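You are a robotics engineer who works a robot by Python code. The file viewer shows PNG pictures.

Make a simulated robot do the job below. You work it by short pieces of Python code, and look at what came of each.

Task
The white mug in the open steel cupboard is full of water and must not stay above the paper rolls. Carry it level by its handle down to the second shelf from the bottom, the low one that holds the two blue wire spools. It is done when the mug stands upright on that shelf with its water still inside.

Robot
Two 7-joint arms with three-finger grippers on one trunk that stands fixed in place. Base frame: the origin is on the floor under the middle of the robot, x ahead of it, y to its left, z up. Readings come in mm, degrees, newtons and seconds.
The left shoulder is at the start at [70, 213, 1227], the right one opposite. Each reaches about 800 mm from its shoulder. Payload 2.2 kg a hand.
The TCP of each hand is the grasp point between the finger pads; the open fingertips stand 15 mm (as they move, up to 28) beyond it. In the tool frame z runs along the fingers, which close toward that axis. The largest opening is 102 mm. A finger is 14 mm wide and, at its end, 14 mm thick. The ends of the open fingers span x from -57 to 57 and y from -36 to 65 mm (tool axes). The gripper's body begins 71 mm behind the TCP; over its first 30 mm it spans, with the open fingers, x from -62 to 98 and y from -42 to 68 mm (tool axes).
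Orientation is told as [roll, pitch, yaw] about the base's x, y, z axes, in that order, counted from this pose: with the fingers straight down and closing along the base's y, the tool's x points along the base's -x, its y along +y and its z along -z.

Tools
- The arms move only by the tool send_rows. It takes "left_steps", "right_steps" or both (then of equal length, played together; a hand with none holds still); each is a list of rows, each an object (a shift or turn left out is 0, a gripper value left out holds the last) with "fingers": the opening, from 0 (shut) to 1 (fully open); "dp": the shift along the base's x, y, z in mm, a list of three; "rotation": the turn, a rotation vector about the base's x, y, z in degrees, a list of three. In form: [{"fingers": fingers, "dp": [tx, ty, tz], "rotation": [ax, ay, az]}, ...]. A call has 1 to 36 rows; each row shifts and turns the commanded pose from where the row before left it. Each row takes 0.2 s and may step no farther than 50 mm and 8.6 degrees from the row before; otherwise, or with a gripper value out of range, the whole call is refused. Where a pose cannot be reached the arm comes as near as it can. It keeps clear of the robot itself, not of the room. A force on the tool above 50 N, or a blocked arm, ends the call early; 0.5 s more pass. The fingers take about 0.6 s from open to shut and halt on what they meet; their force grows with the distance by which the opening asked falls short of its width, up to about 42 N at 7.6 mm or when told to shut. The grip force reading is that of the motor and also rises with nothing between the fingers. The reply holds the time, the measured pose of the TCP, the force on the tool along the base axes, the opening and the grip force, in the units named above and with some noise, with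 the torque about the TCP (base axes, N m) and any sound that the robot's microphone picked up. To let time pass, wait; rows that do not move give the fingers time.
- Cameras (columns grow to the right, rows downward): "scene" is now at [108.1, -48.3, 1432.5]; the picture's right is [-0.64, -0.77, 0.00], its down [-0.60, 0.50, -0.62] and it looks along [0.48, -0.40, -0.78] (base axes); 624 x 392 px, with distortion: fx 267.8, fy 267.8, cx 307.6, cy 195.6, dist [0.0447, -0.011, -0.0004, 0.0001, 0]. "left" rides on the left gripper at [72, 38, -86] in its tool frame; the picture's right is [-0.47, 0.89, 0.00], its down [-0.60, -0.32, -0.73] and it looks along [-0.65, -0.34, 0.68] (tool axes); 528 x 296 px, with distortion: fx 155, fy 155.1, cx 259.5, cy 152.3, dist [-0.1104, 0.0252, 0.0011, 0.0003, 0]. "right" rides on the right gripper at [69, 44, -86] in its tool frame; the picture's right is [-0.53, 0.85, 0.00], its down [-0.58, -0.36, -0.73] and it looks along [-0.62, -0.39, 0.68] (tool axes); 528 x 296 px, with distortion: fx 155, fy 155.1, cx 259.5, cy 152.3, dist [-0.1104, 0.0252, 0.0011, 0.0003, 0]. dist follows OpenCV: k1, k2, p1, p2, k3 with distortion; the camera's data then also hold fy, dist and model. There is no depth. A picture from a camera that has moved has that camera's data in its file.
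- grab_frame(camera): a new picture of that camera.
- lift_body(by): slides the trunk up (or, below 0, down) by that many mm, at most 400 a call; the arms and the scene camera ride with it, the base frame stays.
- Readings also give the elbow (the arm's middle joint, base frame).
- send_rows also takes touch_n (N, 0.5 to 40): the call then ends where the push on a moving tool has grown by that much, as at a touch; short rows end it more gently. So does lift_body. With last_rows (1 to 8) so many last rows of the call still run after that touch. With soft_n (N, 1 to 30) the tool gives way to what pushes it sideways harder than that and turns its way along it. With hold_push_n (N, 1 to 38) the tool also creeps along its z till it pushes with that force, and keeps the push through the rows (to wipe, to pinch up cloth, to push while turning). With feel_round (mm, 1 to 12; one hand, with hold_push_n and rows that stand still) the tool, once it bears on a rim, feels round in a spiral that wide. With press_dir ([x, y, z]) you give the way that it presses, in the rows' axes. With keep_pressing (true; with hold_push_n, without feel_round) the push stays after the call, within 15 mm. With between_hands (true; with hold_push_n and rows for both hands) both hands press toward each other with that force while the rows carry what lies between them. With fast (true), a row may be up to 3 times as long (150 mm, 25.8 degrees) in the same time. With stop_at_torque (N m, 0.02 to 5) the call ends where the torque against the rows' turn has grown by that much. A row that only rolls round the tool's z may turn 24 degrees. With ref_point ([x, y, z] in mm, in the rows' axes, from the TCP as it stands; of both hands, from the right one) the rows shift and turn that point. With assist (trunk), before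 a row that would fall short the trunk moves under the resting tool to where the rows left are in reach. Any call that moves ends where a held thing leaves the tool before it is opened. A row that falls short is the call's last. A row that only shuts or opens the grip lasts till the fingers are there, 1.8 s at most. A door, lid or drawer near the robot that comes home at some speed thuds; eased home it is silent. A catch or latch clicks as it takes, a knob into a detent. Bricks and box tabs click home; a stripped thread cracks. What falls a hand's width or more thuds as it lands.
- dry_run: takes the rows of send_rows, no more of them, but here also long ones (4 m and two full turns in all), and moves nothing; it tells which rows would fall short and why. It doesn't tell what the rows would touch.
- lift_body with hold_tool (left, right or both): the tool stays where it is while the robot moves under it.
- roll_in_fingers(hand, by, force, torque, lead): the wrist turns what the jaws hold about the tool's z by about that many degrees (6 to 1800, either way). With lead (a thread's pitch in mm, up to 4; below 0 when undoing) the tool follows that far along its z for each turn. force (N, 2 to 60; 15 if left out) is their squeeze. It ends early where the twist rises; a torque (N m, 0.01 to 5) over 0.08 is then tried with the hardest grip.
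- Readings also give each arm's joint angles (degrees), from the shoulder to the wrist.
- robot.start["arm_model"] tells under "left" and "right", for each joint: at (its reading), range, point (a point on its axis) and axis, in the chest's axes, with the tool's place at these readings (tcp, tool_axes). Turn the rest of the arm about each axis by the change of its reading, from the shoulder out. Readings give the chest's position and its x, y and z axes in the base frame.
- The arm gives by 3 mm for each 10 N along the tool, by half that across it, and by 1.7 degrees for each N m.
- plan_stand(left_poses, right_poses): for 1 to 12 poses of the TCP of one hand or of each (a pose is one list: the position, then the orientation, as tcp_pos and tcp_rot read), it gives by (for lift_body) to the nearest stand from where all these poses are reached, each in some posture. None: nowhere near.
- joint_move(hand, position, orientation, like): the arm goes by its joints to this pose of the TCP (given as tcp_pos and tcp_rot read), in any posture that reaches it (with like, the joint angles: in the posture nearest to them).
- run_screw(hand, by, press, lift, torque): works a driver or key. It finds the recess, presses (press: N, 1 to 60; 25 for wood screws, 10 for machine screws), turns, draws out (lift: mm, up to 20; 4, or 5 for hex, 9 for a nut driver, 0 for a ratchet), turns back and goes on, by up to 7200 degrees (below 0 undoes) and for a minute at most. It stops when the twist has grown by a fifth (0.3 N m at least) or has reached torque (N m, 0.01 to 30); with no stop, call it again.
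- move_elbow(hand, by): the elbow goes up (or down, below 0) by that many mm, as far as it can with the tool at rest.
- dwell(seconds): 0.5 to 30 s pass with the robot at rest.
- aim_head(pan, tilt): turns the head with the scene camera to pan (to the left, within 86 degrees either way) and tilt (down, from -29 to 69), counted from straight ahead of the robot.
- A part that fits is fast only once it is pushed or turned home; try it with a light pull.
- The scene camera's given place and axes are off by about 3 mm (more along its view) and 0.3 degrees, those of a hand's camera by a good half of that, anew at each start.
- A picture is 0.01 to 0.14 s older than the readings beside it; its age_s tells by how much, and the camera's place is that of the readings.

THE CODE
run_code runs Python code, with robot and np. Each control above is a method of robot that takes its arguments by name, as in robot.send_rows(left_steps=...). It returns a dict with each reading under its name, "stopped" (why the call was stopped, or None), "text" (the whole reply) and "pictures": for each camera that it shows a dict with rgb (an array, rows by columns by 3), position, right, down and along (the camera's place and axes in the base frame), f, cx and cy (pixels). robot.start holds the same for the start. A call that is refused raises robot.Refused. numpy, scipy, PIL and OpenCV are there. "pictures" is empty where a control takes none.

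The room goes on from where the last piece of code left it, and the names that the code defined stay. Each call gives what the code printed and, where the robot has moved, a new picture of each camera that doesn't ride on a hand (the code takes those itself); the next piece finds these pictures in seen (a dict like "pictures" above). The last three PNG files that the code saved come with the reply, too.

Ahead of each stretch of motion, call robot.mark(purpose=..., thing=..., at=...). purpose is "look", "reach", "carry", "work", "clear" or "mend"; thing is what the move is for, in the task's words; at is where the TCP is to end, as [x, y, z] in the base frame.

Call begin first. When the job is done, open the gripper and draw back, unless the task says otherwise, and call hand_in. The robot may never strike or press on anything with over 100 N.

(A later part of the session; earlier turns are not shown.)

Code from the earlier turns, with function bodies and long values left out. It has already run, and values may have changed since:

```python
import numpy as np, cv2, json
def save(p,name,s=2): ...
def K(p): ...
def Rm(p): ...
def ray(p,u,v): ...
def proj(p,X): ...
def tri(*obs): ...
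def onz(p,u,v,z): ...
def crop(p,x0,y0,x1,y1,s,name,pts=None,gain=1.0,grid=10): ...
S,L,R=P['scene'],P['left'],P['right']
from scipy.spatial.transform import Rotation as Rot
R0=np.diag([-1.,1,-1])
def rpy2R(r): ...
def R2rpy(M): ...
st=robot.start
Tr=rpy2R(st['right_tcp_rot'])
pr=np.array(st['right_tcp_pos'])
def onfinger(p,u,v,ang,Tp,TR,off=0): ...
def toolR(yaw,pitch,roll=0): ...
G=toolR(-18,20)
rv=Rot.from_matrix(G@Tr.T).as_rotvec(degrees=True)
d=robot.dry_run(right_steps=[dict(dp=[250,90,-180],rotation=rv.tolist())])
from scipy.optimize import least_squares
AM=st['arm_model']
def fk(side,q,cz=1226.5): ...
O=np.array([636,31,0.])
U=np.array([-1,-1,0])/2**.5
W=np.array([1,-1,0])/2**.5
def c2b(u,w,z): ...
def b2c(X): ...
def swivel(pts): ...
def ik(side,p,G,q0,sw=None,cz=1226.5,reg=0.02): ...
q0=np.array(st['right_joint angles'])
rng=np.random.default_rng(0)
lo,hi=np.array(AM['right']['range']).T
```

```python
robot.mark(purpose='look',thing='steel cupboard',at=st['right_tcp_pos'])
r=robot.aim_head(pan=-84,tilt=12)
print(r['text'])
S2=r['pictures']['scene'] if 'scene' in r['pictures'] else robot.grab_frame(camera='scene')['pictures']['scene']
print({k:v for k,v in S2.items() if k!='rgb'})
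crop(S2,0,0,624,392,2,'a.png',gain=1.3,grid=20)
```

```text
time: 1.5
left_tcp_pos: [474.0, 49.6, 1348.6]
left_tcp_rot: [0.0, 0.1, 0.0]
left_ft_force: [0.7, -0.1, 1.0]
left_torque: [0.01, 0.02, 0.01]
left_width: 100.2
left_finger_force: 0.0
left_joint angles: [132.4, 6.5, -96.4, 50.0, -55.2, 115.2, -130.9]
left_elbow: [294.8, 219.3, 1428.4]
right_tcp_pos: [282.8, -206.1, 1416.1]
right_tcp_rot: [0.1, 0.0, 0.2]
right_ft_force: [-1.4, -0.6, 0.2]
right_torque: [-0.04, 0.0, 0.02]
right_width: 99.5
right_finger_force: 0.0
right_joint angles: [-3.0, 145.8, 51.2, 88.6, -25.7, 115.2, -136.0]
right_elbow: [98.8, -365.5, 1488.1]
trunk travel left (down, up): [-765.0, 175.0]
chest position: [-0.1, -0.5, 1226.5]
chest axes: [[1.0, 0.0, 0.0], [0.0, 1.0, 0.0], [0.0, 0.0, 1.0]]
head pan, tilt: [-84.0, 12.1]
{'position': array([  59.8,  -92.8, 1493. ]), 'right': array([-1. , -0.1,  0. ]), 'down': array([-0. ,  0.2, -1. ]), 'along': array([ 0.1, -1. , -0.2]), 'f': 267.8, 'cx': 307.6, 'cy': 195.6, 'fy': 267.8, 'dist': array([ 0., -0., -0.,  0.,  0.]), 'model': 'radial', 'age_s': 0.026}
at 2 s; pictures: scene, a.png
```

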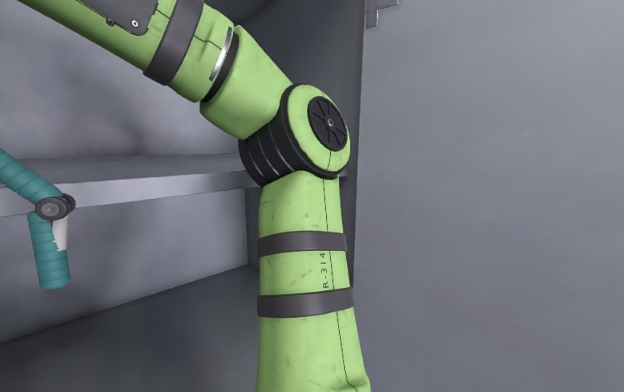

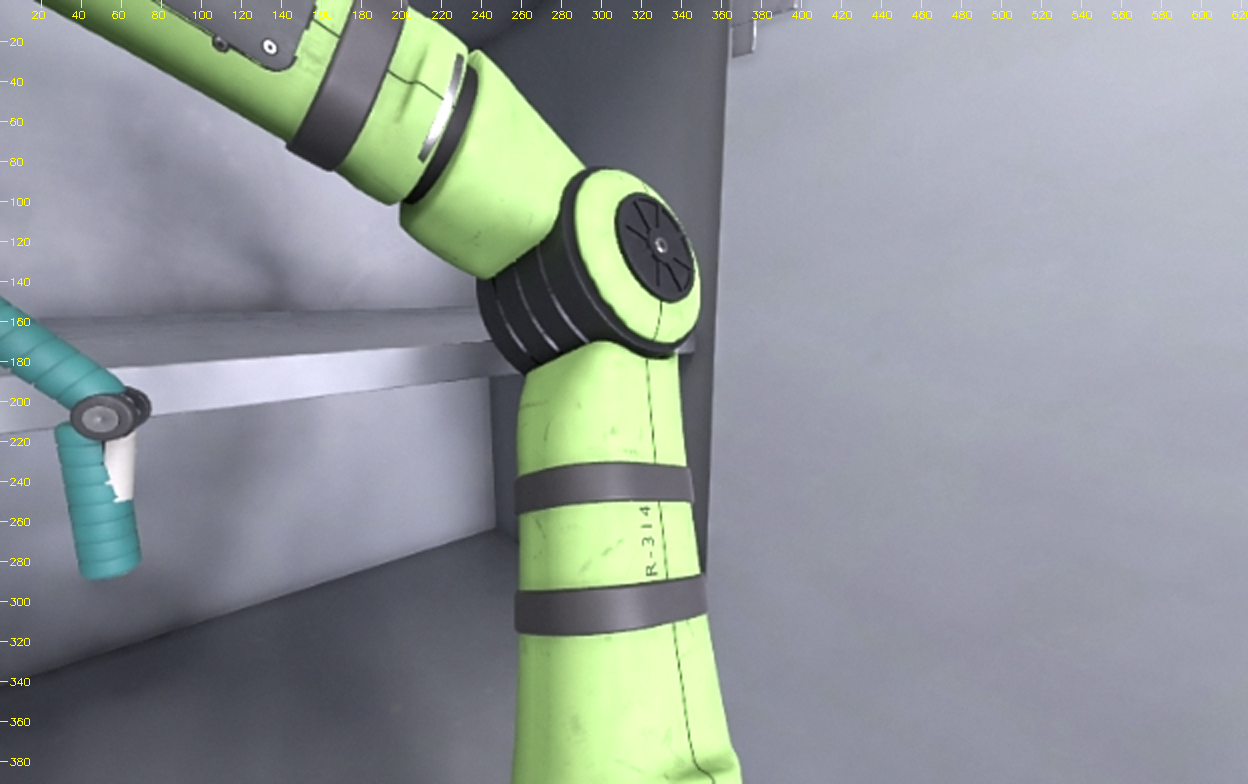

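```python
from scipy.ndimage import map_coordinates,gaussian_filter
def gray(p,s=.5): return gaussian_filter(p['rgb'].astype(float).mean(2),s)
def edgefind(g,uv,n,rng_=2.5,sign=-1):
    ts=np.arange(-rng_,rng_+.01,.1);out=[]
    for a,b in zip(uv,n):
        pts=a+ts[:,None]*b;v=map_coordinates(g,[pts[:,1],pts[:,0]],order=3,mode='nearest');d=np.gradient(v)*10
        d=d*sign if sign else np.abs(d)
        k=d.argmax();out.append((*pts[k],d[k] if 0<k<len(ts)-1 else 0))
    return np.array(out)
def mugcont(p,x):
    cx,cy,Rt,Rb,z0,z1=x;c=np.array([cx,cy]);v=p['position'][:2]-c;a0=np.arctan2(v[1],v[0]);D=np.linalg.norm(v);da=np.arccos(Rt/D)
    segs=[]
    f=lambda a,r,z:np.stack([cx+r*np.cos(a)+0*z,cy+r*np.sin(a)+0*z,z+0*a],-1)
    segs.append(f(a0+np.linspace(1.7,2*np.pi-1.7,14),Rt-.5,np.full(14,z1-.3)))
    segs.append(f(a0+np.linspace(-1.1,1.1,12),Rb-1,np.full(12,z0+1)))
    t=np.linspace(.12,.92,10)
    for s in(1,-1):segs.append(f(np.full(10,a0+s*da),Rb+(Rt-Rb)*t,z0+(z1-z0)*t))
    cc=proj(p,[cx,cy,(z0+z1)/2])[0];UV=[];N=[]
    for s in segs:
        uv=proj(p,s);t_=np.gradient(uv,axis=0);n=np.stack([t_[:,1],-t_[:,0]],1);n/=np.linalg.norm(n,axis=1)[:,None];n*=np.sign(((uv-cc)*n).sum(1))[:,None];UV.append(uv);N.append(n)
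    return np.vstack(UV),np.vstack(N)
x=np.array([748,-237,40,38,1106,1200.])
for it in range(6):
    E=[]
    for p in(S,L,R):
        uv,n=mugcont(p,x);e=edgefind(gray(p),uv,n,3 if it<3 else 1.5);E.append((p,e,n))
    def f(x): return np.concatenate([((mugcont(p,x)[0]-e[:,:2])*n).sum(1)*(e[:,2]>6) for p,e,n in E])
    s=least_squares(f,x,loss='soft_l1',f_scale=.3);x=s.x
print(x,np.std(s.fun),b2c([x[0],x[1],0]));MUG=x.copy()
hp=[(162,44.5),(158,41.5),(154,40.9),(150.7,43),(148.8,48),(149.3,54),(152.5,60),(157.5,65),(163,69),(169,72),(174,73.5)]
def onplane(p,u,v,c,phi):
    e=np.array([np.cos(np.radians(phi)),np.sin(np.radians(phi)),0]);n=np.array([-e[1],e[0],0]);o,d=ray(p,u,v);c=np.array([c[0],c[1],0]);X=o+d*(((c-o)@n)/(d@n));return X,(X-c)@e
for phi in range(60,100,4):
    X=np.array([onplane(S,u,v,x,phi)[0] for u,v in hp]);sc=[]
    for p in(L,R):
        uv=proj(p,X[1:-1]);sc.append(map_coordinates(gray(p),[uv[:,1],uv[:,0]],order=1).mean())
    print(phi,np.array(sc),np.array([onplane(S,u,v,x,phi)[1] for u,v in hp]),X[:,2]-x[4])
X=np.array([onplane(S,u,v,x,76)[0] for u,v in hp])
crop(S,135,10,235,100,8,'a.png',np.vstack([mugcont(S,x)[0],proj(S,X)]))
crop(L,195,155,260,215,12,'b.png',np.vstack([mugcont(L,x)[0],proj(L,X)]))
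crop(R,290,145,355,205,12,'c.png',np.vstack([mugcont(R,x)[0],proj(R,X)]))
print('FR4 top/bot',[b2c(tri((S2,346,175.5),(R,74,49))[0])], b2c(onz(R,74,49,1106)),b2c(onz(R,150,28.5,759)),b2c(onz(R,182,21,411)),b2c(onz(S,502.5,60.5,1106)),b2c(onz(S2,247.5,263.5,1106)),b2c(tri((S2,247.5,263.5),(S,502.5,60.5),(L,18,157))[0]))
```

```text
[ 746.2 -235.9   39.6   37.7 1108.7 1202.7] 0.37637807641208615 [110.8 266.7   0. ]
60 [113.5 129.5] [41.  46.3 53.4 61.4 69.3 73.6 72.7 67.2 59.6 49.9 40.7] [71.7 77.7 79.2 75.6 66.4 54.7 42.3 31.3 22.1 14.7 10.6]
64 [121.1 136.3] [40.2 45.4 52.4 60.2 67.8 72.  71.1 65.8 58.4 48.9 39.9] [72.8 78.9 80.6 77.2 68.3 56.8 44.5 33.4 24.  16.3 12. ]
68 [123.9 139.9] [39.7 44.8 51.6 59.2 66.7 70.8 69.9 64.7 57.5 48.2 39.4] [73.8 80.1 81.9 78.8 70.1 58.8 46.6 35.4 25.8 17.9 13.3]
72 [122.2 140. ] [39.3 44.4 51.1 58.6 65.9 69.9 69.1 64.  56.9 47.7 39.1] [74.9 81.2 83.2 80.3 71.8 60.8 48.6 37.4 27.6 19.4 14.6]
76 [117.6 136.7] [39.2 44.2 50.8 58.3 65.5 69.5 68.6 63.6 56.6 47.5 38.9] [75.9 82.3 84.5 81.8 73.6 62.7 50.6 39.3 29.4 21.  15.8]
80 [111.4 133. ] [39.3 44.2 50.8 58.2 65.4 69.3 68.5 63.5 56.5 47.5 39. ] [76.9 83.5 85.8 83.3 75.3 64.6 52.5 41.2 31.1 22.5 17.1]
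84 [107.1 129.1] [39.5 44.5 51.1 58.5 65.6 69.5 68.7 63.7 56.8 47.8 39.2] [78.  84.6 87.1 84.7 77.  66.5 54.5 43.1 32.9 24.  18.3]
88 [104.3 124.7] [39.9 44.9 51.6 59.  66.2 70.1 69.3 64.3 57.3 48.3 39.7] [79.  85.7 88.4 86.3 78.8 68.4 56.5 45.  34.6 25.5 19.6]
92 [103.5 117.2] [40.6 45.6 52.4 59.8 67.1 71.  70.2 65.1 58.1 49.  40.3] [80.1 86.9 89.7 87.8 80.5 70.4 58.5 47.  36.5 27.1 21. ]
96 [103.5 108.5] [41.5 46.6 53.4 61.  68.3 72.3 71.4 66.4 59.3 50.  41.2] [81.2 88.1 91.1 89.4 82.4 72.4 60.6 49.  38.3 28.7 22.3]
FR4 top/bot [array([ 569.3, -168.3, 1442.8])] [ 844.3    1.1 1106. ] [849.2   0.9 759. ] [849.4   7.1 411. ] [ 848.6  411.2 1106. ] [ 841.8  408.3 1106. ] [ 848.5  417.2 1102.3]
at 2 s; pictures: a.png, b.png, c.png
```

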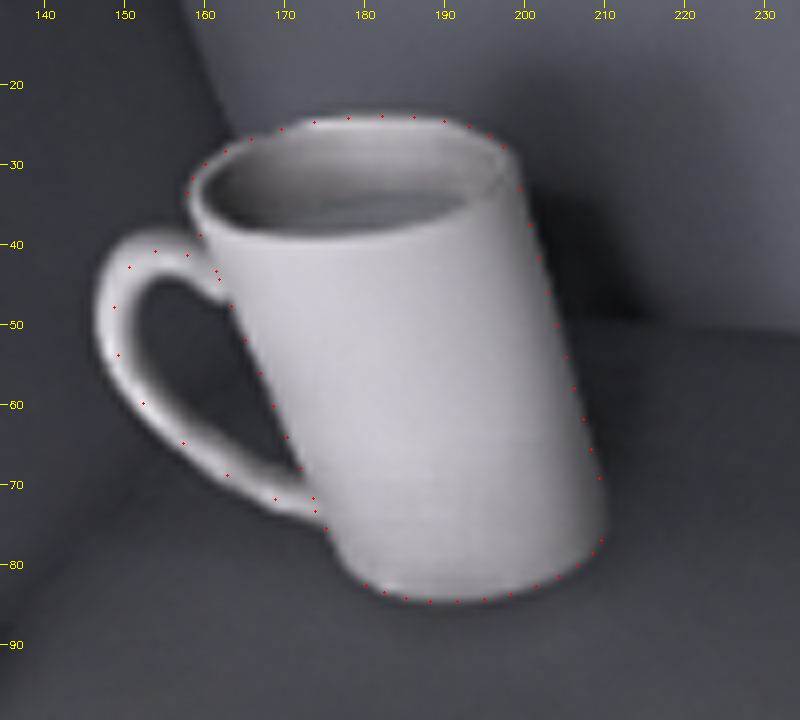

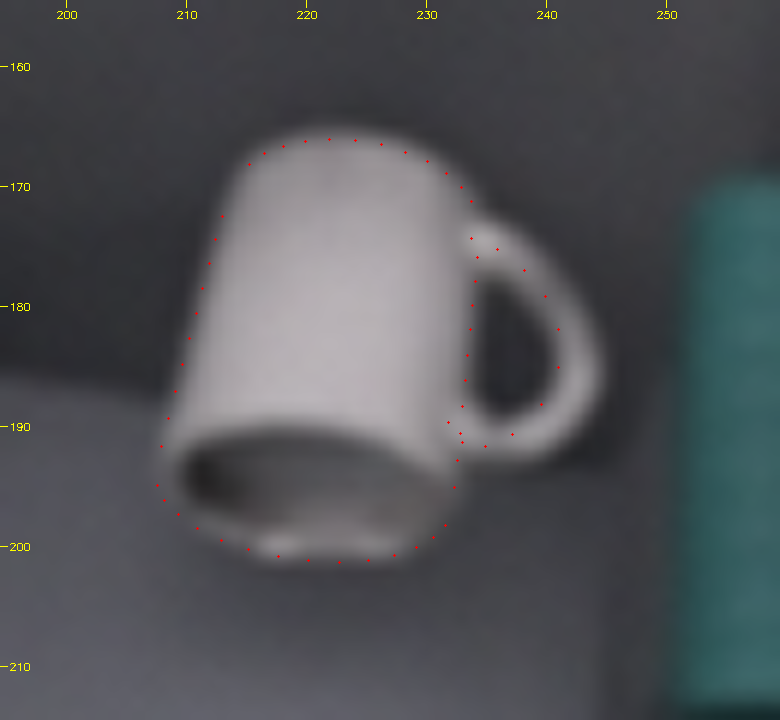

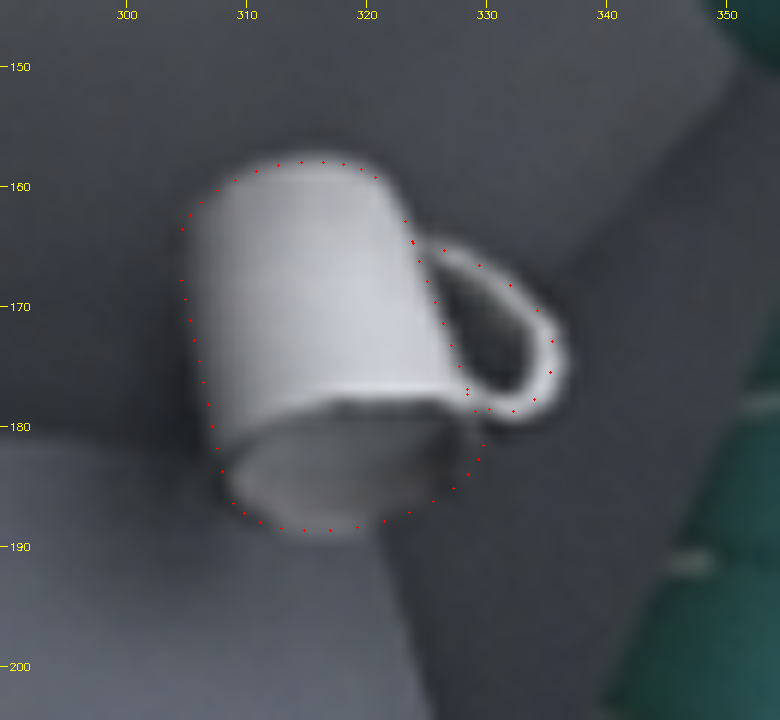

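```python
robot.mark(purpose='look',thing='steel cupboard',at=st['right_tcp_pos'])
r=robot.aim_head(pan=-5,tilt=18)
S3=r['pictures']['scene'] if 'scene' in r['pictures'] else robot.grab_frame(camera='scene')['pictures']['scene']
print(S3['position'])
pl=np.array(r['left_tcp_pos'])
pts=[pl+[0,0,k] for k in range(0,260,20)]+[c2b(u,0,z) for u in range(0,500,25) for z in(1107,1087,1454,1434)]
crop(S3,0,0,624,392,2,'a.png',np.vstack([proj(S3,pts),mugcont(S3,MUG)[0]]),gain=1.3,grid=20)
```

```text
[ 143.    -8.1 1483.4]
at 3 s; pictures: scene, a.png
```

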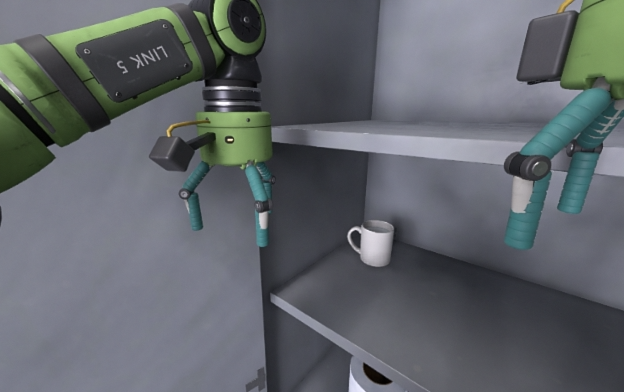

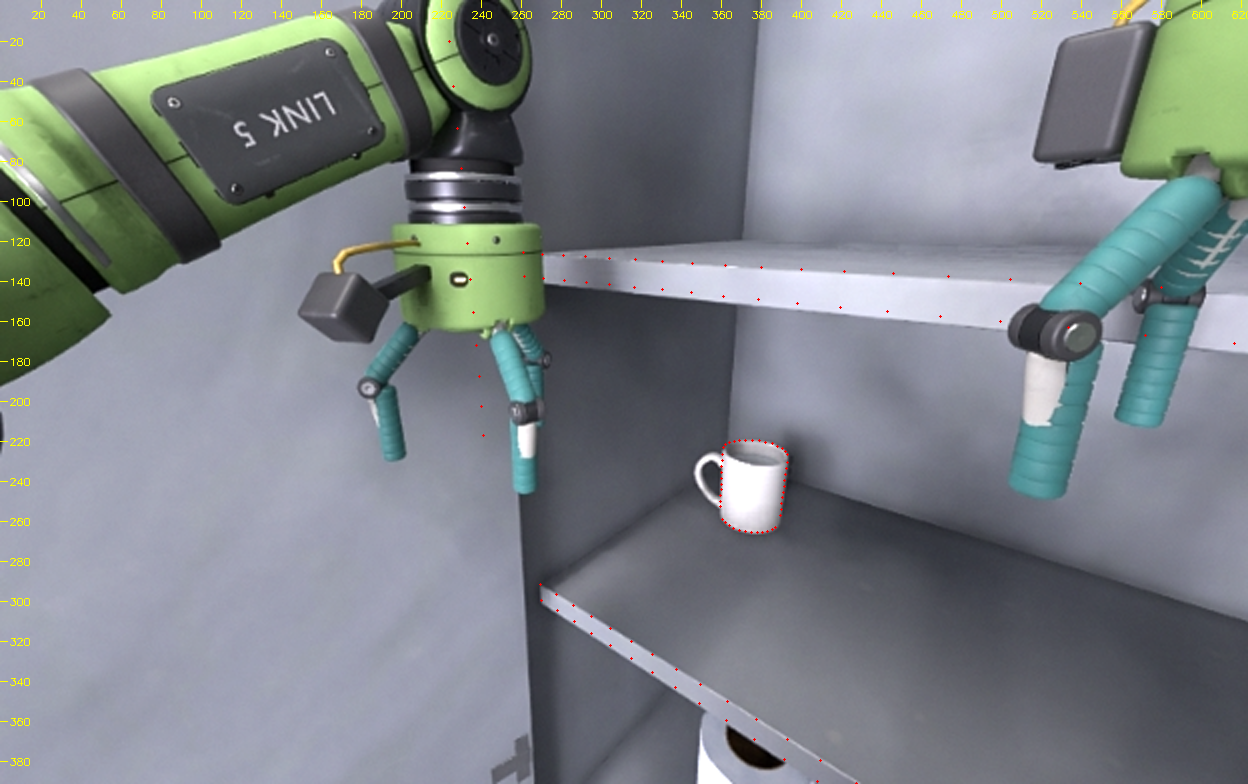

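```python
TOPS=[1801,1454,1107,760,412,65]
BOX=[([0,0,t-23],[848,410,t]) for t in TOPS]+[([-20,-32,0],[0,410,1850]),([846,-470,0],[866,410,1850]),([0,410,0],[848,430,1850])]
BN=['s%d'%t for t in TOPS]+['lwall','rwall','back','ldoor']
BL=np.array([b[0] for b in BOX],float);BH=np.array([b[1] for b in BOX],float)
def sdbox(X,lo,hi):
    d=np.maximum(lo[None]-X[:,None],X[:,None]-hi[None]);return np.linalg.norm(np.maximum(d,0),axis=2)+np.minimum(d.max(2),0)
def roomd(X):
    C=b2c(X);d=sdbox(C,BL,BH)
    a=np.array([0,-32.]);e=np.array([-.2,-.98]);t=np.clip((C[:,:2]-a)@e,0,440);dd=np.linalg.norm(C[:,:2]-a-t[:,None]*e,axis=1)
    return np.hstack([d,dd[:,None]])
def handsph(side,width):
    r=width/2+7;kz=-76+np.sqrt(53**2-(r+10-32)**2);T=[]
    for a in np.radians([90,210,330]):
        e=np.array([np.cos(a),np.sin(a)])
        for rr,z,s in[(r,kz+45,7),(r,kz+30,7),(r+2,kz+15,9),(r+8,kz,11),((r+42)/2,(kz-76)/2,10),(32,-72,10)]:T.append([*(e*rr),z,s])
    for a in np.radians(range(0,360,60)):T.append([27*np.cos(a),27*np.sin(a),-86,19])
    c=[69,44] if side=='right' else[72,38]
    T+=[[0,0,-112,47],[0,0,-150,36],[0,0,-180,36],[c[0]*1.08,c[1]*1.08,-95,26]]
    return np.array(T)
def spheres(side,q,cz=1226.5,width=100,mug=None):
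    p,M,pts,ax=fk(side,q,cz);s,e,w=pts[1],pts[3],pts[5]
    A=[[*(pts[2]+(e-pts[2])*t),48] for t in np.linspace(0,.85,6)]+[[*(e+ax[3]*k),47] for k in(-14,14)]+[[*(e+(w-e)*t),47-8*t] for t in np.linspace(.15,.85,7)]+[[*w,50]]
    H=handsph(side,width)
    if mug is not None:H=np.vstack([H,mug])
    return np.vstack([A,np.c_[H[:,:3]@M.T+p,H[:,3]]])
ql0=np.array(st['left_joint angles']);LS=spheres('left',ql0)
def clear(q,cz=1226.5,width=100,mug=None):
    Sx=spheres('right',q,cz,width,mug);X,rr=Sx[:,:3],Sx[:,3:];d=roomd(X)-rr;Xr=X-[0,0,cz-1226.5]
    dl=(np.linalg.norm(Xr[:,None]-LS[None,:,:3],axis=2)-LS[:,3]).min(1)[:,None]-rr
    dh=np.linalg.norm(Xr-[50,0,1495],axis=1)[:,None]-115-rr
    dc=sdbox(Xr,np.array([[-80,-110,600.]]),np.array([[120,110,1280.]]))-40-rr;dc[:2]=99
    return np.hstack([d,dl,dh,dc])
NM=BN+['left','head','chest']
def rep(q,**k):
    d=clear(q,**k);i,j=np.unravel_index(d.argmin(),d.shape);return '%.0f sph%d %s'%(d.min(),i,NM[j])
G=toolR(-22,10);HP=np.array([772.6,-170,1160.])
pre=HP-G[:,2]*130+[0,0,20]
for sw in(30,45,60,75,90,110):
    q1,e=ik('right',pre,G,np.array([75,15,-59,80,4,-60,-118.]),sw,reg=.001);qg,e2=ik('right',HP-5*G[:,2],G,q1,sw,reg=.001)
    print(sw,q1,round(e,1),rep(q1),'|',qg,rep(qg,width=26))
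q1,e=ik('right',pre,G,np.array([75,15,-59,80,4,-60,-118.]),75,reg=.001)
for t in np.linspace(0,1,21):
    q=q0+(q1-q0)*t;p,M,pts,_=fk('right',q);print(round(t,2),b2c(p),b2c(pts[5]),b2c(pts[3]),rep(q))
```

```text
30 [  52.5    2.8  -36.8   97.8  -30.8  -88.8 -135.2] 0.0 -6 sph7 s1107 | [  60.1    3.1  -33.3   65.5  -29.   -63.7 -125.8] -24 sph7 s1107
45 [  59.9   10.8  -48.1   97.8  -21.2  -94.  -124.7] 0.0 -45 sph7 s1107 | [  65.2    9.1  -46.7   65.5  -20.1  -67.2 -117.4] -29 sph6 s1107
60 [  69.    17.2  -60.6   97.8  -10.7  -97.2 -113.4] 0.0 -32 sph6 s1107 | [  71.6   13.7  -60.8   65.5  -10.9  -69.5 -108.7] -21 sph6 s1107
75 [  79.7   21.4  -74.5   97.8    0.3  -98.2 -101.6] 0.0 15 sph6 s1107 | [ 79.1  16.6 -75.6  65.5  -1.5 -70.4 -99.8] 10 sph6 s1107
90 [ 91.3  22.9 -89.2  97.8  11.3 -97.  -89.9] 0.0 35 sph25 s1107 | [ 87.2  17.5 -90.8  65.5   7.9 -69.9 -90.9] 22 sph28 lwall
110 [ 106.7   20.6 -108.8   97.8   25.1  -92.1  -75.1] 0.0 35 sph25 s1107 | [  97.8   15.6 -110.9   65.5   20.2  -67.2  -79.2] 22 sph28 lwall
0.0 [ 417.   -81.9 1415.5] [ 416.8  -82.  1629. ] [ 657.6  -98.  1487.3] 8 sph25 s1454
0.05 [ 407.1  -56.9 1420.4] [ 462.3  -42.2 1626.1] [ 689.6  -88.9 1469.6] -12 sph24 s1454
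0.1 [ 399.1  -27.5 1431.5] [ 506.4   -4.2 1614.7] [ 718.1  -79.3 1447.8] -19 sph24 s1454
0.15 [ 395.2    6.4 1446.5] [ 546.5   31.8 1595. ] [ 742.2  -69.3 1422.2] -16 sph23 s1454
0.2 [ 396.1   44.5 1462.3] [ 580.6   65.6 1567.7] [ 761.3  -58.5 1393.7] -31 sph10 s1454
0.25 [ 401.5   86.3 1475.5] [ 606.4   97.  1534.2] [ 774.8  -47.  1363.2] -48 sph11 s1454
0.3 [ 409.6  130.6 1483.1] [ 622.6  125.5 1496.1] [ 782.4  -34.8 1331.5] -44 sph12 s1454
0.35 [ 417.9  176.  1482.8] [ 628.1  150.6 1455.4] [ 783.9  -22.1 1299.7] -49 sph15 s1454
0.4 [ 423.2  220.4 1473.6] [ 622.5  171.8 1414.2] [ 779.1   -8.9 1268.7] -58 sph40 s1454
0.45 [ 422.6  261.6 1455.4] [ 606.   188.2 1374.4] [ 768.3    4.3 1239.6] -29 sph40 s1454
0.5 [ 413.6  297.4 1429.6] [ 579.4  199.1 1337.8] [ 751.8   17.2 1213.1] -18 sph29 s1454
0.55 [ 394.9  325.2 1398.2] [ 544.2  203.6 1306. ] [ 730.1   29.4 1190. ] -32 sph43 s1454
0.6 [ 366.5  343.1 1363.9] [ 502.2  201.2 1279.9] [ 703.8   40.5 1171. ] -0 sph43 s1454
0.65 [ 329.9  349.4 1329.3] [ 455.4  191.2 1260.1] [ 673.7   49.9 1156.5] -10 sph6 s1107
0.7 [ 287.7  343.5 1296.8] [ 406.3  173.3 1246.5] [ 640.6   57.2 1146.8] -20 sph6 s1107
0.75 [ 243.1  325.7 1268.2] [ 357.2  147.6 1238.7] [ 605.5   62.  1142. ] -24 sph6 s1107
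0.8 [ 199.9  297.  1244.4] [ 310.3  114.5 1235.5] [ 569.1   63.7 1141.9] -25 sph6 s1107
0.85 [ 161.4  259.5 1226.1] [ 267.5   74.5 1235.6] [ 532.5   62.2 1146.4] -20 sph6 s1107
0.9 [ 130.1  215.9 1213.1] [ 230.5   29.  1237.4] [ 496.5   57.  1155. ] -12 sph6 s1107
0.95 [ 108.   168.8 1205.4] [ 200.4  -20.6 1239.3] [ 461.9   48.2 1167.1] -0 sph6 s1107
1.0 [  95.6  120.9 1202.6] [ 177.7  -72.7 1239.7] [ 429.3   35.6 1182. ] 15 sph6 s1107
at 3 s; pictures: none, as the robot has not moved
```

```python
import time
def plan(qa,qb,nv,cz,init,marg=30,width=100,N=14,nfev=40):
    def path(v):
        Q=np.vstack([qa,v.reshape(-1,7),qb]);return Q,np.vstack([Q[i]+(Q[i+1]-Q[i])*t for i in range(len(Q)-1) for t in np.linspace(0,1,N+1)[1:]])
    def f(v):
        Q,qs=path(v);r=[]
        for k,q in enumerate(qs):
            d=clear(q,cz,width).min(1);m=min(marg,8+1.0*np.abs(q-qa).max());r.append(np.maximum(m-d,0))
        ps=np.array([fk('right',q,cz)[0] for q in np.vstack([qa,qs[1::2]])])
        r.append(.05*np.diff(ps,axis=0).ravel());r.append(.04*np.diff(Q,axis=0).ravel());return np.concatenate(r)
    s=least_squares(f,np.clip(init,lo+3.1,hi-3.1).ravel(),bounds=(np.tile(lo+3,nv),np.tile(hi-3,nv)),max_nfev=nfev,diff_step=1e-4,ftol=1e-3)
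    Q,qs=path(s.x);return Q,s.cost,min(clear(q,cz,width).min() for q in qs[3:])
t0=time.time();RES={}
for cz in(1226.5,1346.5):
    q1,e=ik('right',pre,G,np.array([75,15,-59,80,4,-60,-118.]),85 if cz<1300 else 60,cz=cz,reg=.001)
    for k,init in enumerate([[(q0+q1)/2],[[15,100,20,135,-20,60,-130]],[[30,80,0,130,-20,-10,-120]]]):
        Q,c,m=plan(q0,q1,1,cz,np.array(init,float),nfev=25);RES[cz,k]=Q;print(cz,k,Q[1:],round(c),round(m),round(time.time()-t0))
```

```text
1226.5 0 [[  62.    72.5  -27.8   90.2   71.3  -34.  -164.5]
 [  87.4   22.7  -84.3   97.8    7.7  -97.7  -93.8]] 91808 -51 1
1226.5 1 [[   6.6  144.    15.   141.   -22.3  112.  -169. ]
 [  87.4   22.7  -84.3   97.8    7.7  -97.7  -93.8]] 5542 -5 3
1226.5 2 [[ 16.5 131.4  14.3 141.    9.9 112.   79.1]
 [ 87.4  22.7 -84.3  97.8   7.7 -97.7 -93.8]] 6726 -5 6
1346.5 0 [[  47.6   82.6  -35.1   84.    46.1   25.2 -168.6]
 [  57.1   18.5  -66.8   94.   -20.6  -89.9 -102.2]] 114227 -58 7
1346.5 1 [[  21.4  127.3   -2.6   90.8   61.9  106.2 -137.6]
 [  57.1   18.5  -66.8   94.   -20.6  -89.9 -102.2]] 73552 -55 9
1346.5 2 [[   4.8   70.    39.   100.5  -69.9  -36.  -105. ]
 [  57.1   18.5  -66.8   94.   -20.6  -89.9 -102.2]] 123517 -51 10
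at 3 s; pictures: none, as the robot has not moved
```

```python
t0=time.time();ALL=[]
for cz in(1226.5,):
    q1,e=ik('right',pre,G,np.array([75,15,-59,80,4,-60,-118.]),85,cz=cz,reg=.001)
    for k in range(8):
        init=np.array([[10,135,15,140,-20,112,-160],[40,70,-20,130,-10,40,-130]],float)+rng.normal(0,1,(2,7))*[20,10,20,8,35,25,20]*(k>0)
        Q,c,m=plan(q0,q1,2,cz,init,nfev=25,N=10);ALL.append((c,m,cz,Q));print(cz,k,Q[1:-1],round(c),round(m),round(time.time()-t0))
ALL.sort(key=lambda a:a[0]);Q=ALL[0][3]
def show(Q,cz=1226.5,n=6,**kw):
    for i in range(len(Q)-1):
        for t in np.linspace(0,1,n+1)[(i>0):]:
            q=Q[i]+(Q[i+1]-Q[i])*t;p,M,pts,_=fk('right',q,cz);print(i,round(t,2),'tcp',b2c(p),'wr',b2c(pts[5]),'el',b2c(pts[3]),rep(q,cz=cz,**kw))
show(Q)
```

```text
1226.5 0 [[  -3.2  144.    34.6  141.   -32.2   75.2 -168.7]
 [  78.2   54.5  -68.6  141.    -0.4  -46.9 -118.2]] 1256 8 3
1226.5 1 [[  -3.2  144.    31.1  141.    57.2   50.5 -126.9]
 [  71.    66.1  -53.7  141.   -12.5   23.4  -69.4]] 1656 5 8
1226.5 2 [[ -0.9 142.2  25.  141.   49.8 112.  -97.3]
 [ 69.5  70.9 -57.1 132.5 -10.   58.3 -88.2]] 2452 5 12
1226.5 3 [[ 19.6 144.   35.9 141.  -39.1 112.   77.1]
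 [-25.8  17.  114.7 141.  -30.6  34.4  41.9]] 56718 -54 16
1226.5 4 [[ -3.8 144.   35.7 141.    4.6  38.2 -37.9]
 [ 73.5  62.6 -58.7 141.    6.5  12.5 -42. ]] 1511 6 21
1226.5 5 [[  -4.2  144.    37.1  141.   -11.    39.  -116.1]
 [  71.5   67.4  -59.8  141.   -27.1   18.6  -76. ]] 1724 5 25
1226.5 6 [[   6.5  133.3   25.1  141.    17.3  112.  -169. ]
 [  64.4   76.7  -49.   135.8   13.2   93.4 -113.9]] 3346 4 28
1226.5 7 [[  26.4  107.8   27.2  139.5    5.5   76.3  -40.9]
 [ 100.2   27.   -96.   141.  -104.4 -112.  -169. ]] 4742 4 33
0 0.0 tcp [ 417.   -81.9 1415.5] wr [ 416.8  -82.  1629. ] el [ 657.6  -98.  1487.3] 8 sph25 s1454
0 0.17 tcp [ 406.6  -81.  1375.4] wr [ 398.2  -85.2 1588.7] el [ 658.3  -95.7 1485.9] 18 sph25 s1454
0 0.33 tcp [ 402.4  -82.2 1333.2] wr [ 386.   -89.1 1545.9] el [ 659.   -93.4 1484.5] 37 sph6 s1454
0 0.5 tcp [ 404.5  -86.4 1289.9] wr [ 380.5  -94.2 1501.9] el [ 659.8  -91.1 1483. ] 35 sph6 s1454
0 0.67 tcp [ 413.1  -94.1 1246.8] wr [ 382.  -100.8 1457.9] el [ 660.6  -88.9 1481.5] 32 sph6 s1454
0 0.83 tcp [ 428.1 -105.8 1205.1] wr [ 390.2 -109.3 1415.2] el [ 661.5  -86.6 1480. ] 30 sph6 s1454
0 1.0 tcp [ 449.3 -121.8 1166.2] wr [ 404.8 -119.9 1375. ] el [ 662.5  -84.4 1478.4] 27 sph6 s1454
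1 0.17 tcp [ 385.9 -120.5 1190.4] wr [ 464.5  -65.3 1381.1] el [ 740.8  -71.4 1425.1] 16 sph6 s1454
1 0.33 tcp [ 333.5  -96.5 1252.6] wr [ 505.7  -26.7 1357.7] el [ 784.6  -49.5 1351.1] 14 sph6 rwall
1 0.5 tcp [ 303.6  -57.4 1313.9] wr [ 510.5   -5.1 1319.6] el [ 786.5  -17.6 1275.1] 11 sph7 rwall
1 0.67 tcp [ 273.9  -23.4 1343.9] wr [ 478.6   -4.8 1286.2] el [ 748.5   19.7 1216.2] 28 sph16 s1454
1 0.83 tcp [ 224.8  -19.4 1338.6] wr [ 425.8  -30.8 1267.6] el [ 680.6   53.5 1188.3] 21 sph6 s1107
1 1.0 tcp [ 167.1  -55.  1305.9] wr [ 373.9  -81.9 1260. ] el [ 598.    73.3 1196.5] 29 sph28 left
2 0.17 tcp [ 138.5   -9.9 1290.4] wr [ 339.8  -73.4 1258.6] el [ 569.4   74.3 1196.8] 29 sph6 s1107
2 0.33 tcp [ 116.4   29.5 1270.9] wr [ 305.8  -67.8 1256.1] el [ 540.9   72.7 1198.5] 31 sph6 s1107
2 0.5 tcp [ 101.2   62.6 1250.2] wr [ 272.2  -65.2 1252.6] el [ 512.6   68.6 1201.4] 34 sph6 s1107
2 0.67 tcp [  92.9   88.9 1230.5] wr [ 239.4  -65.3 1248.5] el [ 485.    61.9 1205.5] 38 sph6 s1107
2 0.83 tcp [  91.3  108.5 1214.1] wr [ 207.8  -67.9 1244.1] el [ 458.2   52.6 1210.5] 43 sph6 s1107
2 1.0 tcp [  95.6  120.9 1202.6] wr [ 177.7  -72.7 1239.6] el [ 432.5   40.9 1216.2] 35 sph25 s1107
at 3 s; pictures: none, as the robot has not moved
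```

```python
p,M,pts,ax=fk('right',q0);e=pts[3];a=ax[3];b1=np.cross(a,[0,0,1]);b1/=np.linalg.norm(b1);b2=np.cross(a,b1)
ring=lambda c,b1,b2,r:[c+r*(np.cos(t)*b1+np.sin(t)*b2) for t in np.linspace(0,6.28,50)]
X=ring(e+a*36,b1,b2,42)+ring(e-a*36,b1,b2,42)+[e+a*k for k in range(0,60,10)]
X+=[c2b(848,w,z) for w in(-32,0,410) for z in range(1100,1750,15)]+[c2b(u,0,z) for u in range(400,850,15) for z in(1454,1431)]
crop(S2,200,0,420,330,3,'a.png',proj(S2,X),gain=1.2,grid=20)
print('right door bottom',[b2c(onz(R,u,v,45)) for u,v in[(199.5,10),(200.5,0)]])
print('right hinge',[b2c(onz(R,u,v,923)) for u,v in[(122,17),(111,0)]],'left hinge',b2c([573.2,85.3,923]),b2c([591.5,55.2,923]))
o1,d1=ray(S2,359,120);o2,d2=ray(R,120,23.5)
t=np.linalg.solve(np.c_[d1[:2],-d2[:2]],(o2-o1)[:2]);print('door edge',b2c(o1+d1*t[0]))
for zt in(0,5,10,15):
  for yaw,pit in[(-22,8),(-28,5)]:
    G_=toolR(yaw,pit);T=HP-zt*G_[:,2]
    q,e_=ik('left',T,G_,np.array([80,-10,-60,30,0,0,0.]),reg=.001)
    print(zt,yaw,pit,q,round(e_,1),robot.plan_stand(left_poses=[T.tolist()+R2rpy(G_).tolist()])['by'])
```

```text
right door bottom [array([854.5, -28.4,  45. ]), array([846.5, -87.3,  45. ])]
right hinge [array([834.7, -48.8, 923. ]), array([847.8, -80.7, 923. ])] left hinge [  6.  -82.8 923. ] [ 14.4 -48.6 923. ]
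door edge [ 824.3  -38.4 1519.7]
0 -22 8 [  85.8  -23.   -90.1   15.8   13.3  -16.7 -104.3] 9.3 None
0 -28 5 [ 84.6 -23.  -89.4  11.8   2.3  -6.9 -95.4] 6.7 None
5 -22 8 [  85.8  -23.   -90.1   16.3   13.5  -17.5 -104.3] 4.5 None
5 -28 5 [ 84.7 -23.  -89.7  11.9   2.4  -7.  -95.2] 1.7 None
10 -22 8 [ 87.6 -22.7 -99.6  17.5  18.7 -18.3 -99.1] 0.0 None
10 -28 5 [  91.3  -19.1 -121.1   23.6    3.2  -12.8  -61.9] 0.0 None
15 -22 8 [  91.   -18.7 -109.3   27.5   19.4  -22.6  -88.3] 0.0 None
15 -28 5 [  93.3  -16.2 -120.9   30.8    2.5  -16.5  -60.7] 0.0 None
at 3 s; pictures: scene, a.png
```

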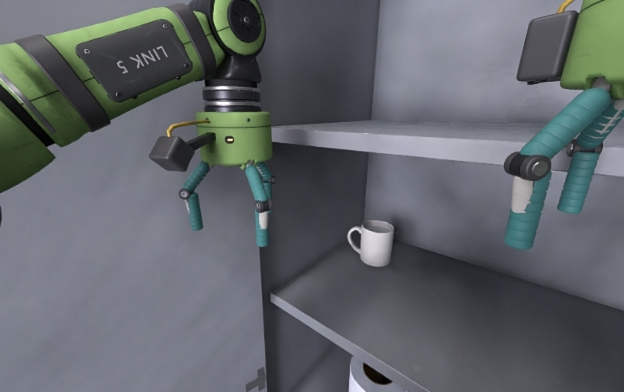

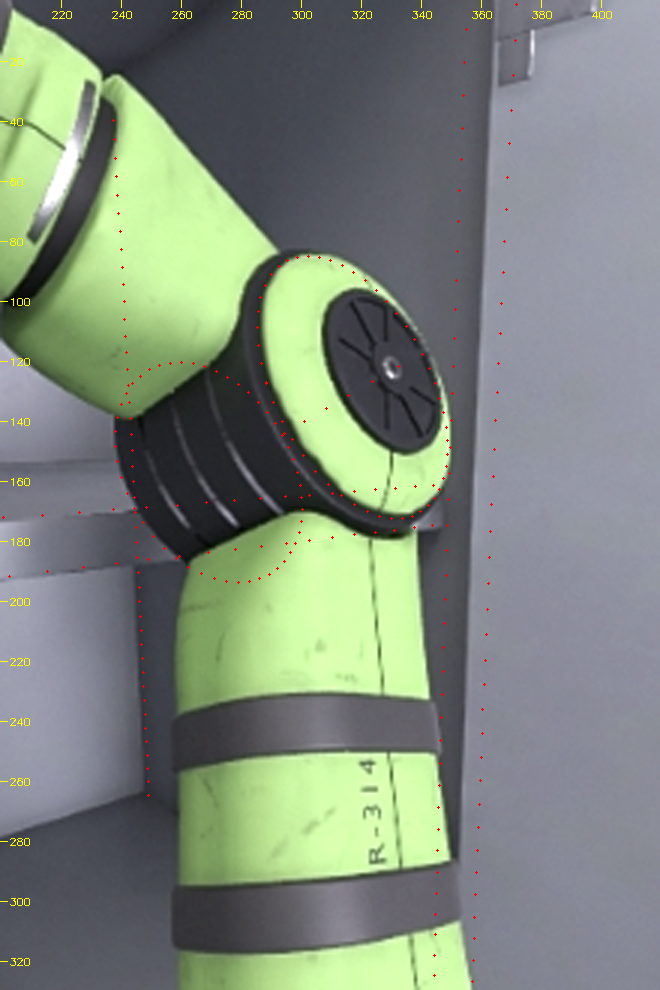

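```python
def vline(obs,x0,sign=0):
    x=np.array(x0,float)
    for it in range(4):
        E=[]
        for p,zs in obs:
            uv=proj(p,[c2b(*x,z) for z in zs]);t_=np.gradient(uv,axis=0);n=np.stack([t_[:,1],-t_[:,0]],1);n/=np.linalg.norm(n,axis=1)[:,None]
            E.append((p,zs,edgefind(gray(p,.8),uv,n,4 if it<2 else 2,0),n))
        f=lambda x:np.concatenate([((proj(p,[c2b(*x,z) for z in zs])-e[:,:2])*n).sum(1)*(e[:,2]>3) for p,zs,e,n in E])
        s=least_squares(f,x,loss='soft_l1',f_scale=.3);x=s.x
    return x,round(np.std(s.fun),2)
print('right door edge',vline([(S2,np.arange(1300,1700,25)),(R,np.arange(600,1300,25))],[826,-37]))
print('left door edge',vline([(S,np.arange(300,1150,25)),(R,np.arange(300,1150,25)),(S3,np.arange(960,1180,25)),(L,np.arange(950,1300,25))],[16,-35]))
print('floor z via left door bottom corner',b2c(tri((S,223,324),(L,267,36),(R,308.5,38.5))[0]))
for z in(45,70,90):print(z,[b2c(onz(R,u,v,z)) for u,v in[(199.5,10),(200.5,0)]],[b2c(onz(S,u,v,z)) for u,v in[(223,324),(191,391)]])
print('hinge',[b2c(onz(R,u,v,923)) for u,v in[(123.5,20.5),(120.3,13),(111.5,0.5)]])
for n_,uv in dict(sp1=[(298,265),(315,279.5),(332.5,266)],sp2=[(353,268),(372,284.5)]).items():print(n_,[b2c(onz(S,u,v,412)) for u,v in uv])
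crop(R,90,0,230,50,8,'a.png',gain=1.6)
```

```text
right door edge (array([823.8, -39.1]), np.float64(0.26))
left door edge (array([ 17.2, -37.1]), np.float64(0.28))
floor z via left door bottom corner [ 11.1 -34.   76.2]
45 [array([854.5, -28.4,  45. ]), array([846.5, -87.3,  45. ])] [array([ -0.1, -31.8,  45. ]), array([ -56.2, -288.7,   45. ])]
70 [array([847.3, -30.7,  70. ]), array([839.4, -88.6,  70. ])] [array([  7.7, -37. ,  70. ]), array([ -47.4, -289.2,   70. ])]
90 [array([841.5, -32.5,  90. ]), array([833.8, -89.6,  90. ])] [array([ 13.8, -41.1,  90. ]), array([ -40.4, -289.6,   90. ])]
hinge [array([833.7, -40.9, 923. ]), array([835.6, -57.5, 923. ]), array([847., -80., 923.])]
sp1 [array([349.6, 130.9, 412. ]), array([422.1,  78. , 412. ]), array([488. , 139.4, 412. ])]
sp2 [array([569.7, 138.7, 412. ]), array([640.8,  79.2, 412. ])]
at 3 s; pictures: a.png
```

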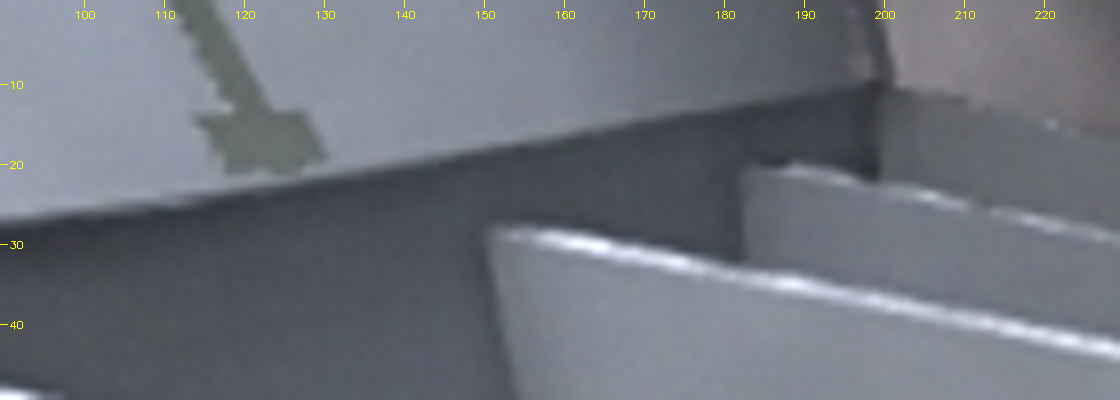

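```python
BN=['s%d'%t for t in TOPS]+['lwall','rwall','back','ldoor','rdoor'];NM=BN+['left','head','chest']
BL[7]=[842,-32,0]
def roomd(X):
    C=b2c(X);d=[sdbox(C,BL,BH)]
    for a,e,sg in[((17,-35.),(-.2,-.98),1),((823,-36.),(-.05,-.9987),-1)]:
        a=np.array(a);e=np.array(e);n=sg*np.array([-e[1],e[0]]);Y=np.c_[(C[:,:2]-a)@e,(C[:,:2]-a)@n,C[:,2]]
        d.append(sdbox(Y,np.array([[0,-60,0.]]),np.array([[440,0,1850.]])))
    return np.hstack(d)
cs=np.array([[np.cos(t),np.sin(t)] for t in np.arange(8)*np.pi/4]);HC={}
def spheres(side,q,cz=1226.5,width=100,mug=None):
    p,M,pts,ax=fk(side,q,cz);s,e,w=pts[1],pts[3],pts[5];b1=(w-e)/np.linalg.norm(w-e);b2=np.cross(ax[3],b1)
    A=[[*(pts[2]+(e-pts[2])*t),54-10*t] for t in np.linspace(0,.85,5)]+[[*e,48]]+[[*(e+(w-e)*t),48-10*t] for t in np.linspace(.2,.85,6)]+[[*w,50]]
    E=np.vstack([np.c_[e+k*ax[3]+26*cs@np.array([b1,b2]),np.full(8,19)] for k in(-23,23)])
    if (side,width) not in HC:HC[side,width]=handsph(side,width)
    H=HC[side,width]
    if mug is not None:H=np.vstack([H,mug])
    return np.vstack([A,E,np.c_[H[:,:3]@M.T+p,H[:,3]]])
LS=spheres('left',ql0)
t0=time.time();ALL=[];cz=1226.5
q1,e=ik('right',pre,G,np.array([75,15,-59,80,4,-60,-118.]),90,cz=cz,reg=.001)
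for nv,base in[(2,[[-3,144,34,141,-32,75,-160],[78,54,-68,141,0,-46,-118]]),(2,[[10,110,0,141,-20,60,-160],[78,70,-68,141,0,-20,-118]]),(3,[[-3,144,34,135,-32,75,-160],[10,100,0,141,-20,40,-140],[80,75,-68,141,0,-20,-118]])]:
    for k in range(3):
        init=np.array(base,float)+rng.normal(0,1,(nv,7))*[10,5,10,4,35,25,20]*(k>0)
        Q,c,m=plan(q0,q1,nv,cz,init,nfev=25,N=10);ALL.append((c,m,cz,Q));print(nv,k,Q[1:-1],round(c),round(m),round(time.time()-t0))
ALL.sort(key=lambda a:a[0]);show(ALL[0][3])
```

```text
2 0 [[ -10.9  143.8   55.1  141.   -45.   107.5 -168.7]
 [  97.5   26.9 -105.   140.9  -18.6  -97.1  -55.8]] 6100 -7 6
2 1 [[ -12.5  144.    62.8  141.   -40.2  107.9  -49.4]
 [ 108.3   17.6 -127.7  140.7  -14.2  -99.5  -54. ]] 5597 -9 11
2 2 [[ -11.8  144.    59.3  141.   -46.2   85.9 -162.7]
 [ 102.9   22.7 -117.9  140.7   -8.   -89.9  -49.3]] 5852 -8 15
2 0 [[  12.5  103.5    1.4  141.    41.8   86.7 -169. ]
 [ 100.6   42.4  -95.7  109.4  -12.   -44.6 -114.8]] 42708 -57 18
2 1 [[   9.7  116.1   39.8  141.   -30.    59.7 -169. ]
 [ 112.7   18.3 -133.7  140.5  -24.6 -111.  -161. ]] 7990 -9 24
2 2 [[  10.8  116.6   33.6  141.    32.5   53.7 -136. ]
 [ 116.6   13.8 -144.   141.   -36.2 -100.5 -116.2]] 8037 -9 29
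3 0 [[  21.4  143.9   25.1  141.   -33.2   64.9 -164.1]
 [  -8.6   88.4    3.7  141.   -20.3   18.6 -158.2]
 [  77.5   72.4  -72.5  133.7    4.8  -26.6 -126.2]] 908 13 36
3 1 [[  21.4  143.9   25.4  141.   -30.8   67.1 -167. ]
 [  -8.7   88.4    3.5  141.   -48.8    3.5 -126.1]
 [  86.9   72.   -90.8  135.4  -19.4  -39.3  -86.2]] 899 13 45
3 2 [[  19.2  139.4   13.2  139.7   -2.    69.8 -160.7]
 [  -8.4   88.2    4.8  141.   -31.9   76.6 -134.6]
 [  64.7   73.6  -52.8  118.6  -32.    38.9 -162.2]] 1353 15 51
0 0.0 tcp [ 417.   -81.9 1415.5] wr [ 416.8  -82.  1629. ] el [ 657.6  -98.  1487.3] 8 sph38 s1454
0 0.17 tcp [ 411.   -84.3 1387.7] wr [ 415.9  -96.2 1600.8] el [ 671.4 -108.1 1487.2] 15 sph38 s1454
0 0.33 tcp [ 408.2  -85.9 1357.7] wr [ 418.4 -107.6 1569.9] el [ 685.2 -118.1 1486. ] 32 sph38 s1454
0 0.5 tcp [ 408.7  -87.8 1326.1] wr [ 424.5 -116.9 1537. ] el [ 699.  -128.  1483.7] 56 sph51 s1454
0 0.67 tcp [ 412.1  -91.  1293.1] wr [ 434.  -125.  1502.7] el [ 712.7 -137.6 1480.1] 57 sph5 rdoor
0 0.83 tcp [ 418.2  -96.5 1259.1] wr [ 446.8 -132.8 1467.6] el [ 726.2 -147.1 1475.4] 38 sph56 chest
0 1.0 tcp [ 426.6 -105.2 1224.7] wr [ 462.6 -141.1 1432.1] el [ 739.5 -156.2 1469.6] 29 sph5 rdoor
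1 0.17 tcp [ 387.3 -100.1 1214.8] wr [ 467.4 -100.5 1412.7] el [ 745.4 -106.4 1444.6] 26 sph5 rdoor
1 0.33 tcp [ 352.   -94.7 1209.5] wr [ 471.2  -63.6 1383.8] el [ 749.9  -63.4 1410.3] 15 sph19 s1454
1 0.5 tcp [ 322.1  -85.7 1207. ] wr [ 474.8  -32.7 1346.5] el [ 753.8  -29.3 1368.1] 17 sph27 s1454
1 0.67 tcp [ 298.9  -71.3 1204.5] wr [ 478.5  -10.  1302.4] el [ 757.8   -5.8 1320. ] 24 sph5 rdoor
1 0.83 tcp [ 283.6  -50.9 1198.8] wr [ 482.7    3.  1253.9] el [ 762.2    5.9 1268.3] 26 sph5 rdoor
1 1.0 tcp [ 276.9  -26.  1187. ] wr [ 487.5    5.3 1203.5] el [ 767.1    5.4 1215.6] 22 sph5 rdoor
2 0.17 tcp [ 270.3   -3.1 1207.8] wr [ 483.4    7.8 1199. ] el [ 763.3    7.5 1201.4] 26 sph5 rdoor
2 0.33 tcp [ 261.8   15.9 1223.5] wr [ 473.3    7.9 1195.7] el [ 753.1   13.9 1190.1] 35 sph5 s1107
2 0.5 tcp [ 250.3   30.6 1234. ] wr [ 458.8    5.8 1194.8] el [ 737.9   23.7 1184.6] 30 sph5 s1107
2 0.67 tcp [ 236.5   41.6 1239.5] wr [ 441.9    1.8 1196.8] el [ 719.6   35.1 1187.1] 32 sph5 s1107
2 0.83 tcp [ 222.7   51.3 1241.1] wr [ 425.4   -2.9 1201.6] el [ 700.9   46.2 1198.9] 44 sph5 s1107
2 1.0 tcp [ 212.5   63.4 1240.1] wr [ 411.6   -6.7 1208.4] el [ 684.5   54.5 1219.6] 52 sph12 s1107
3 0.17 tcp [ 185.2   95.6 1241. ] wr [ 372.4   -2.7 1211.6] el [ 643.2   67.5 1219.7] 55 sph12 s1107
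3 0.33 tcp [ 160.1  119.9 1238. ] wr [ 332.1   -4.6 1215.8] el [ 600.6   74.5 1220.9] 59 sph12 s1107
3 0.5 tcp [ 138.   135.2 1231.6] wr [ 291.6  -12.6 1221. ] el [ 557.3   75.3 1223. ] 56 sph38 s1107
3 0.67 tcp [ 119.4  140.7 1222.8] wr [ 251.8  -26.7 1226.8] el [ 514.5   70.  1226. ] 50 sph38 s1107
3 0.83 tcp [ 105.1  135.9 1212.7] wr [ 213.6  -46.8 1233.1] el [ 472.8   58.6 1229.6] 43 sph38 s1107
3 1.0 tcp [  95.6  120.9 1202.6] wr [ 177.7  -72.7 1239.6] el [ 433.2   41.4 1233.6] 35 sph38 s1107
at 3 s; pictures: none, as the robot has not moved
```

```python
def mugsph(G,T,c,z0):
    X=[[c[0],c[1],z0+47,44]]+[[c[0]+28*np.cos(a),c[1]+28*np.sin(a),z0+h,12] for a in np.arange(8)*np.pi/4 for h in(12,82)]
    X=np.array(X);return np.c_[(X[:,:3]-T)@G,X[:,3]]
TG=HP-3*G[:,2];MS=mugsph(G,TG,MUG,1108)
def follow(q,poses,cz):
    out=[]
    for p,G_ in poses:
        for it in range(4):
            P_,M,pts,ax=fk('right',q,cz);J=np.vstack([np.cross(ax,P_-pts).T/300,ax.T]);e=np.r_[(p-P_)/300,Rot.from_matrix(G_@M.T).as_rotvec()]
            q=q+np.degrees(np.linalg.pinv(J)@e)
        out.append(q)
    return np.array(out)
def maxw(q,cz):
    s=spheres('right',q,cz,14,MS);return (b2c(s[:,:3])[:,1]+s[:,3]).max()
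for cz in(1226.5,1330,1395):
    print('cz',cz)
    for name,T,G_,mg in[('grasp',TG,G,None),('pre',pre,G,None),('mid',c2b(140,30,1185),toolR(-12,10),MS),('out',c2b(170,-100,1185),toolR(5,10),MS),('out2',c2b(130,-115,1185),toolR(25,10),MS)]:
        row=[]
        for sw in(0,20,40,60,80,100,130):
            q,e=ik('right',T,G_,np.array([60,10,-sw,90,0,-70,-118.]),sw,cz=cz,reg=.001)
            row.append('%d:%s%.0f/%.0f'%(sw,'X' if e>1 or abs(swivel(fk('right',q,cz)[2])-sw)>3 else '',clear(q,cz,14,None).min(),maxw(q,cz)))
        print('  ',name,row)
```

```text
cz 1226.5
   grasp ['0:-4/311', '20:-18/311', '40:-31/311', '60:-12/311', '80:23/311', '100:23/311', '130:23/311']
   pre ['0:-0/196', '20:31/196', '40:-25/196', '60:-25/196', '80:44/196', '100:65/196', '130:16/196']
   mid ['0:-26/115', '20:24/115', '40:7/115', '60:-51/115', '80:27/115', '100:52/115', '130:-0/115']
   out ['0:-53/0', '20:4/0', '40:26/0', '60:X-31/39', '80:X29/85', '100:26/75', '130:0/23']
   out2 ['0:X-18/-3', '20:21/-3', '40:23/16', '60:-57/73', '80:23/100', '100:62/100', '130:-14/49']
cz 1330
   grasp ['0:23/311', '20:23/311', '40:23/311', '60:23/311', '80:23/311', '100:23/311', '130:23/311']
   pre ['0:-12/196', '20:28/196', '40:1/196', '60:28/196', '80:65/196', '100:65/196', '130:-25/196']
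   mid ['0:-23/115', '20:27/115', '40:-3/115', '60:0/115', '80:52/115', '100:52/115', '130:-30/115']
   out ['0:-50/0', '20:3/0', '40:11/0', '60:-12/45', '80:26/71', '100:X26/71', '130:-9/16']
   out2 ['0:-29/-3', '20:27/-3', '40:1/-0', '60:-11/61', '80:62/93', '100:62/97', '130:-35/55']
cz 1395
   grasp ['0:21/311', '20:23/311', '40:23/311', '60:23/311', '80:23/311', '100:23/311', '130:23/311']
   pre ['0:-15/196', '20:24/196', '40:42/196', '60:65/196', '80:65/196', '100:35/196', '130:-40/196']
   mid ['0:-21/115', '20:32/115', '40:27/115', '60:41/115', '80:52/115', '100:37/115', '130:-45/115']
   out ['0:-49/0', '20:-5/0', '40:23/0', '60:26/38', '80:26/63', '100:26/61', '130:-8/9']
   out2 ['0:-27/-3', '20:19/-3', '40:20/-3', '60:34/50', '80:62/83', '100:38/89', '130:-44/51']
at 3 s; pictures: none, as the robot has not moved
```

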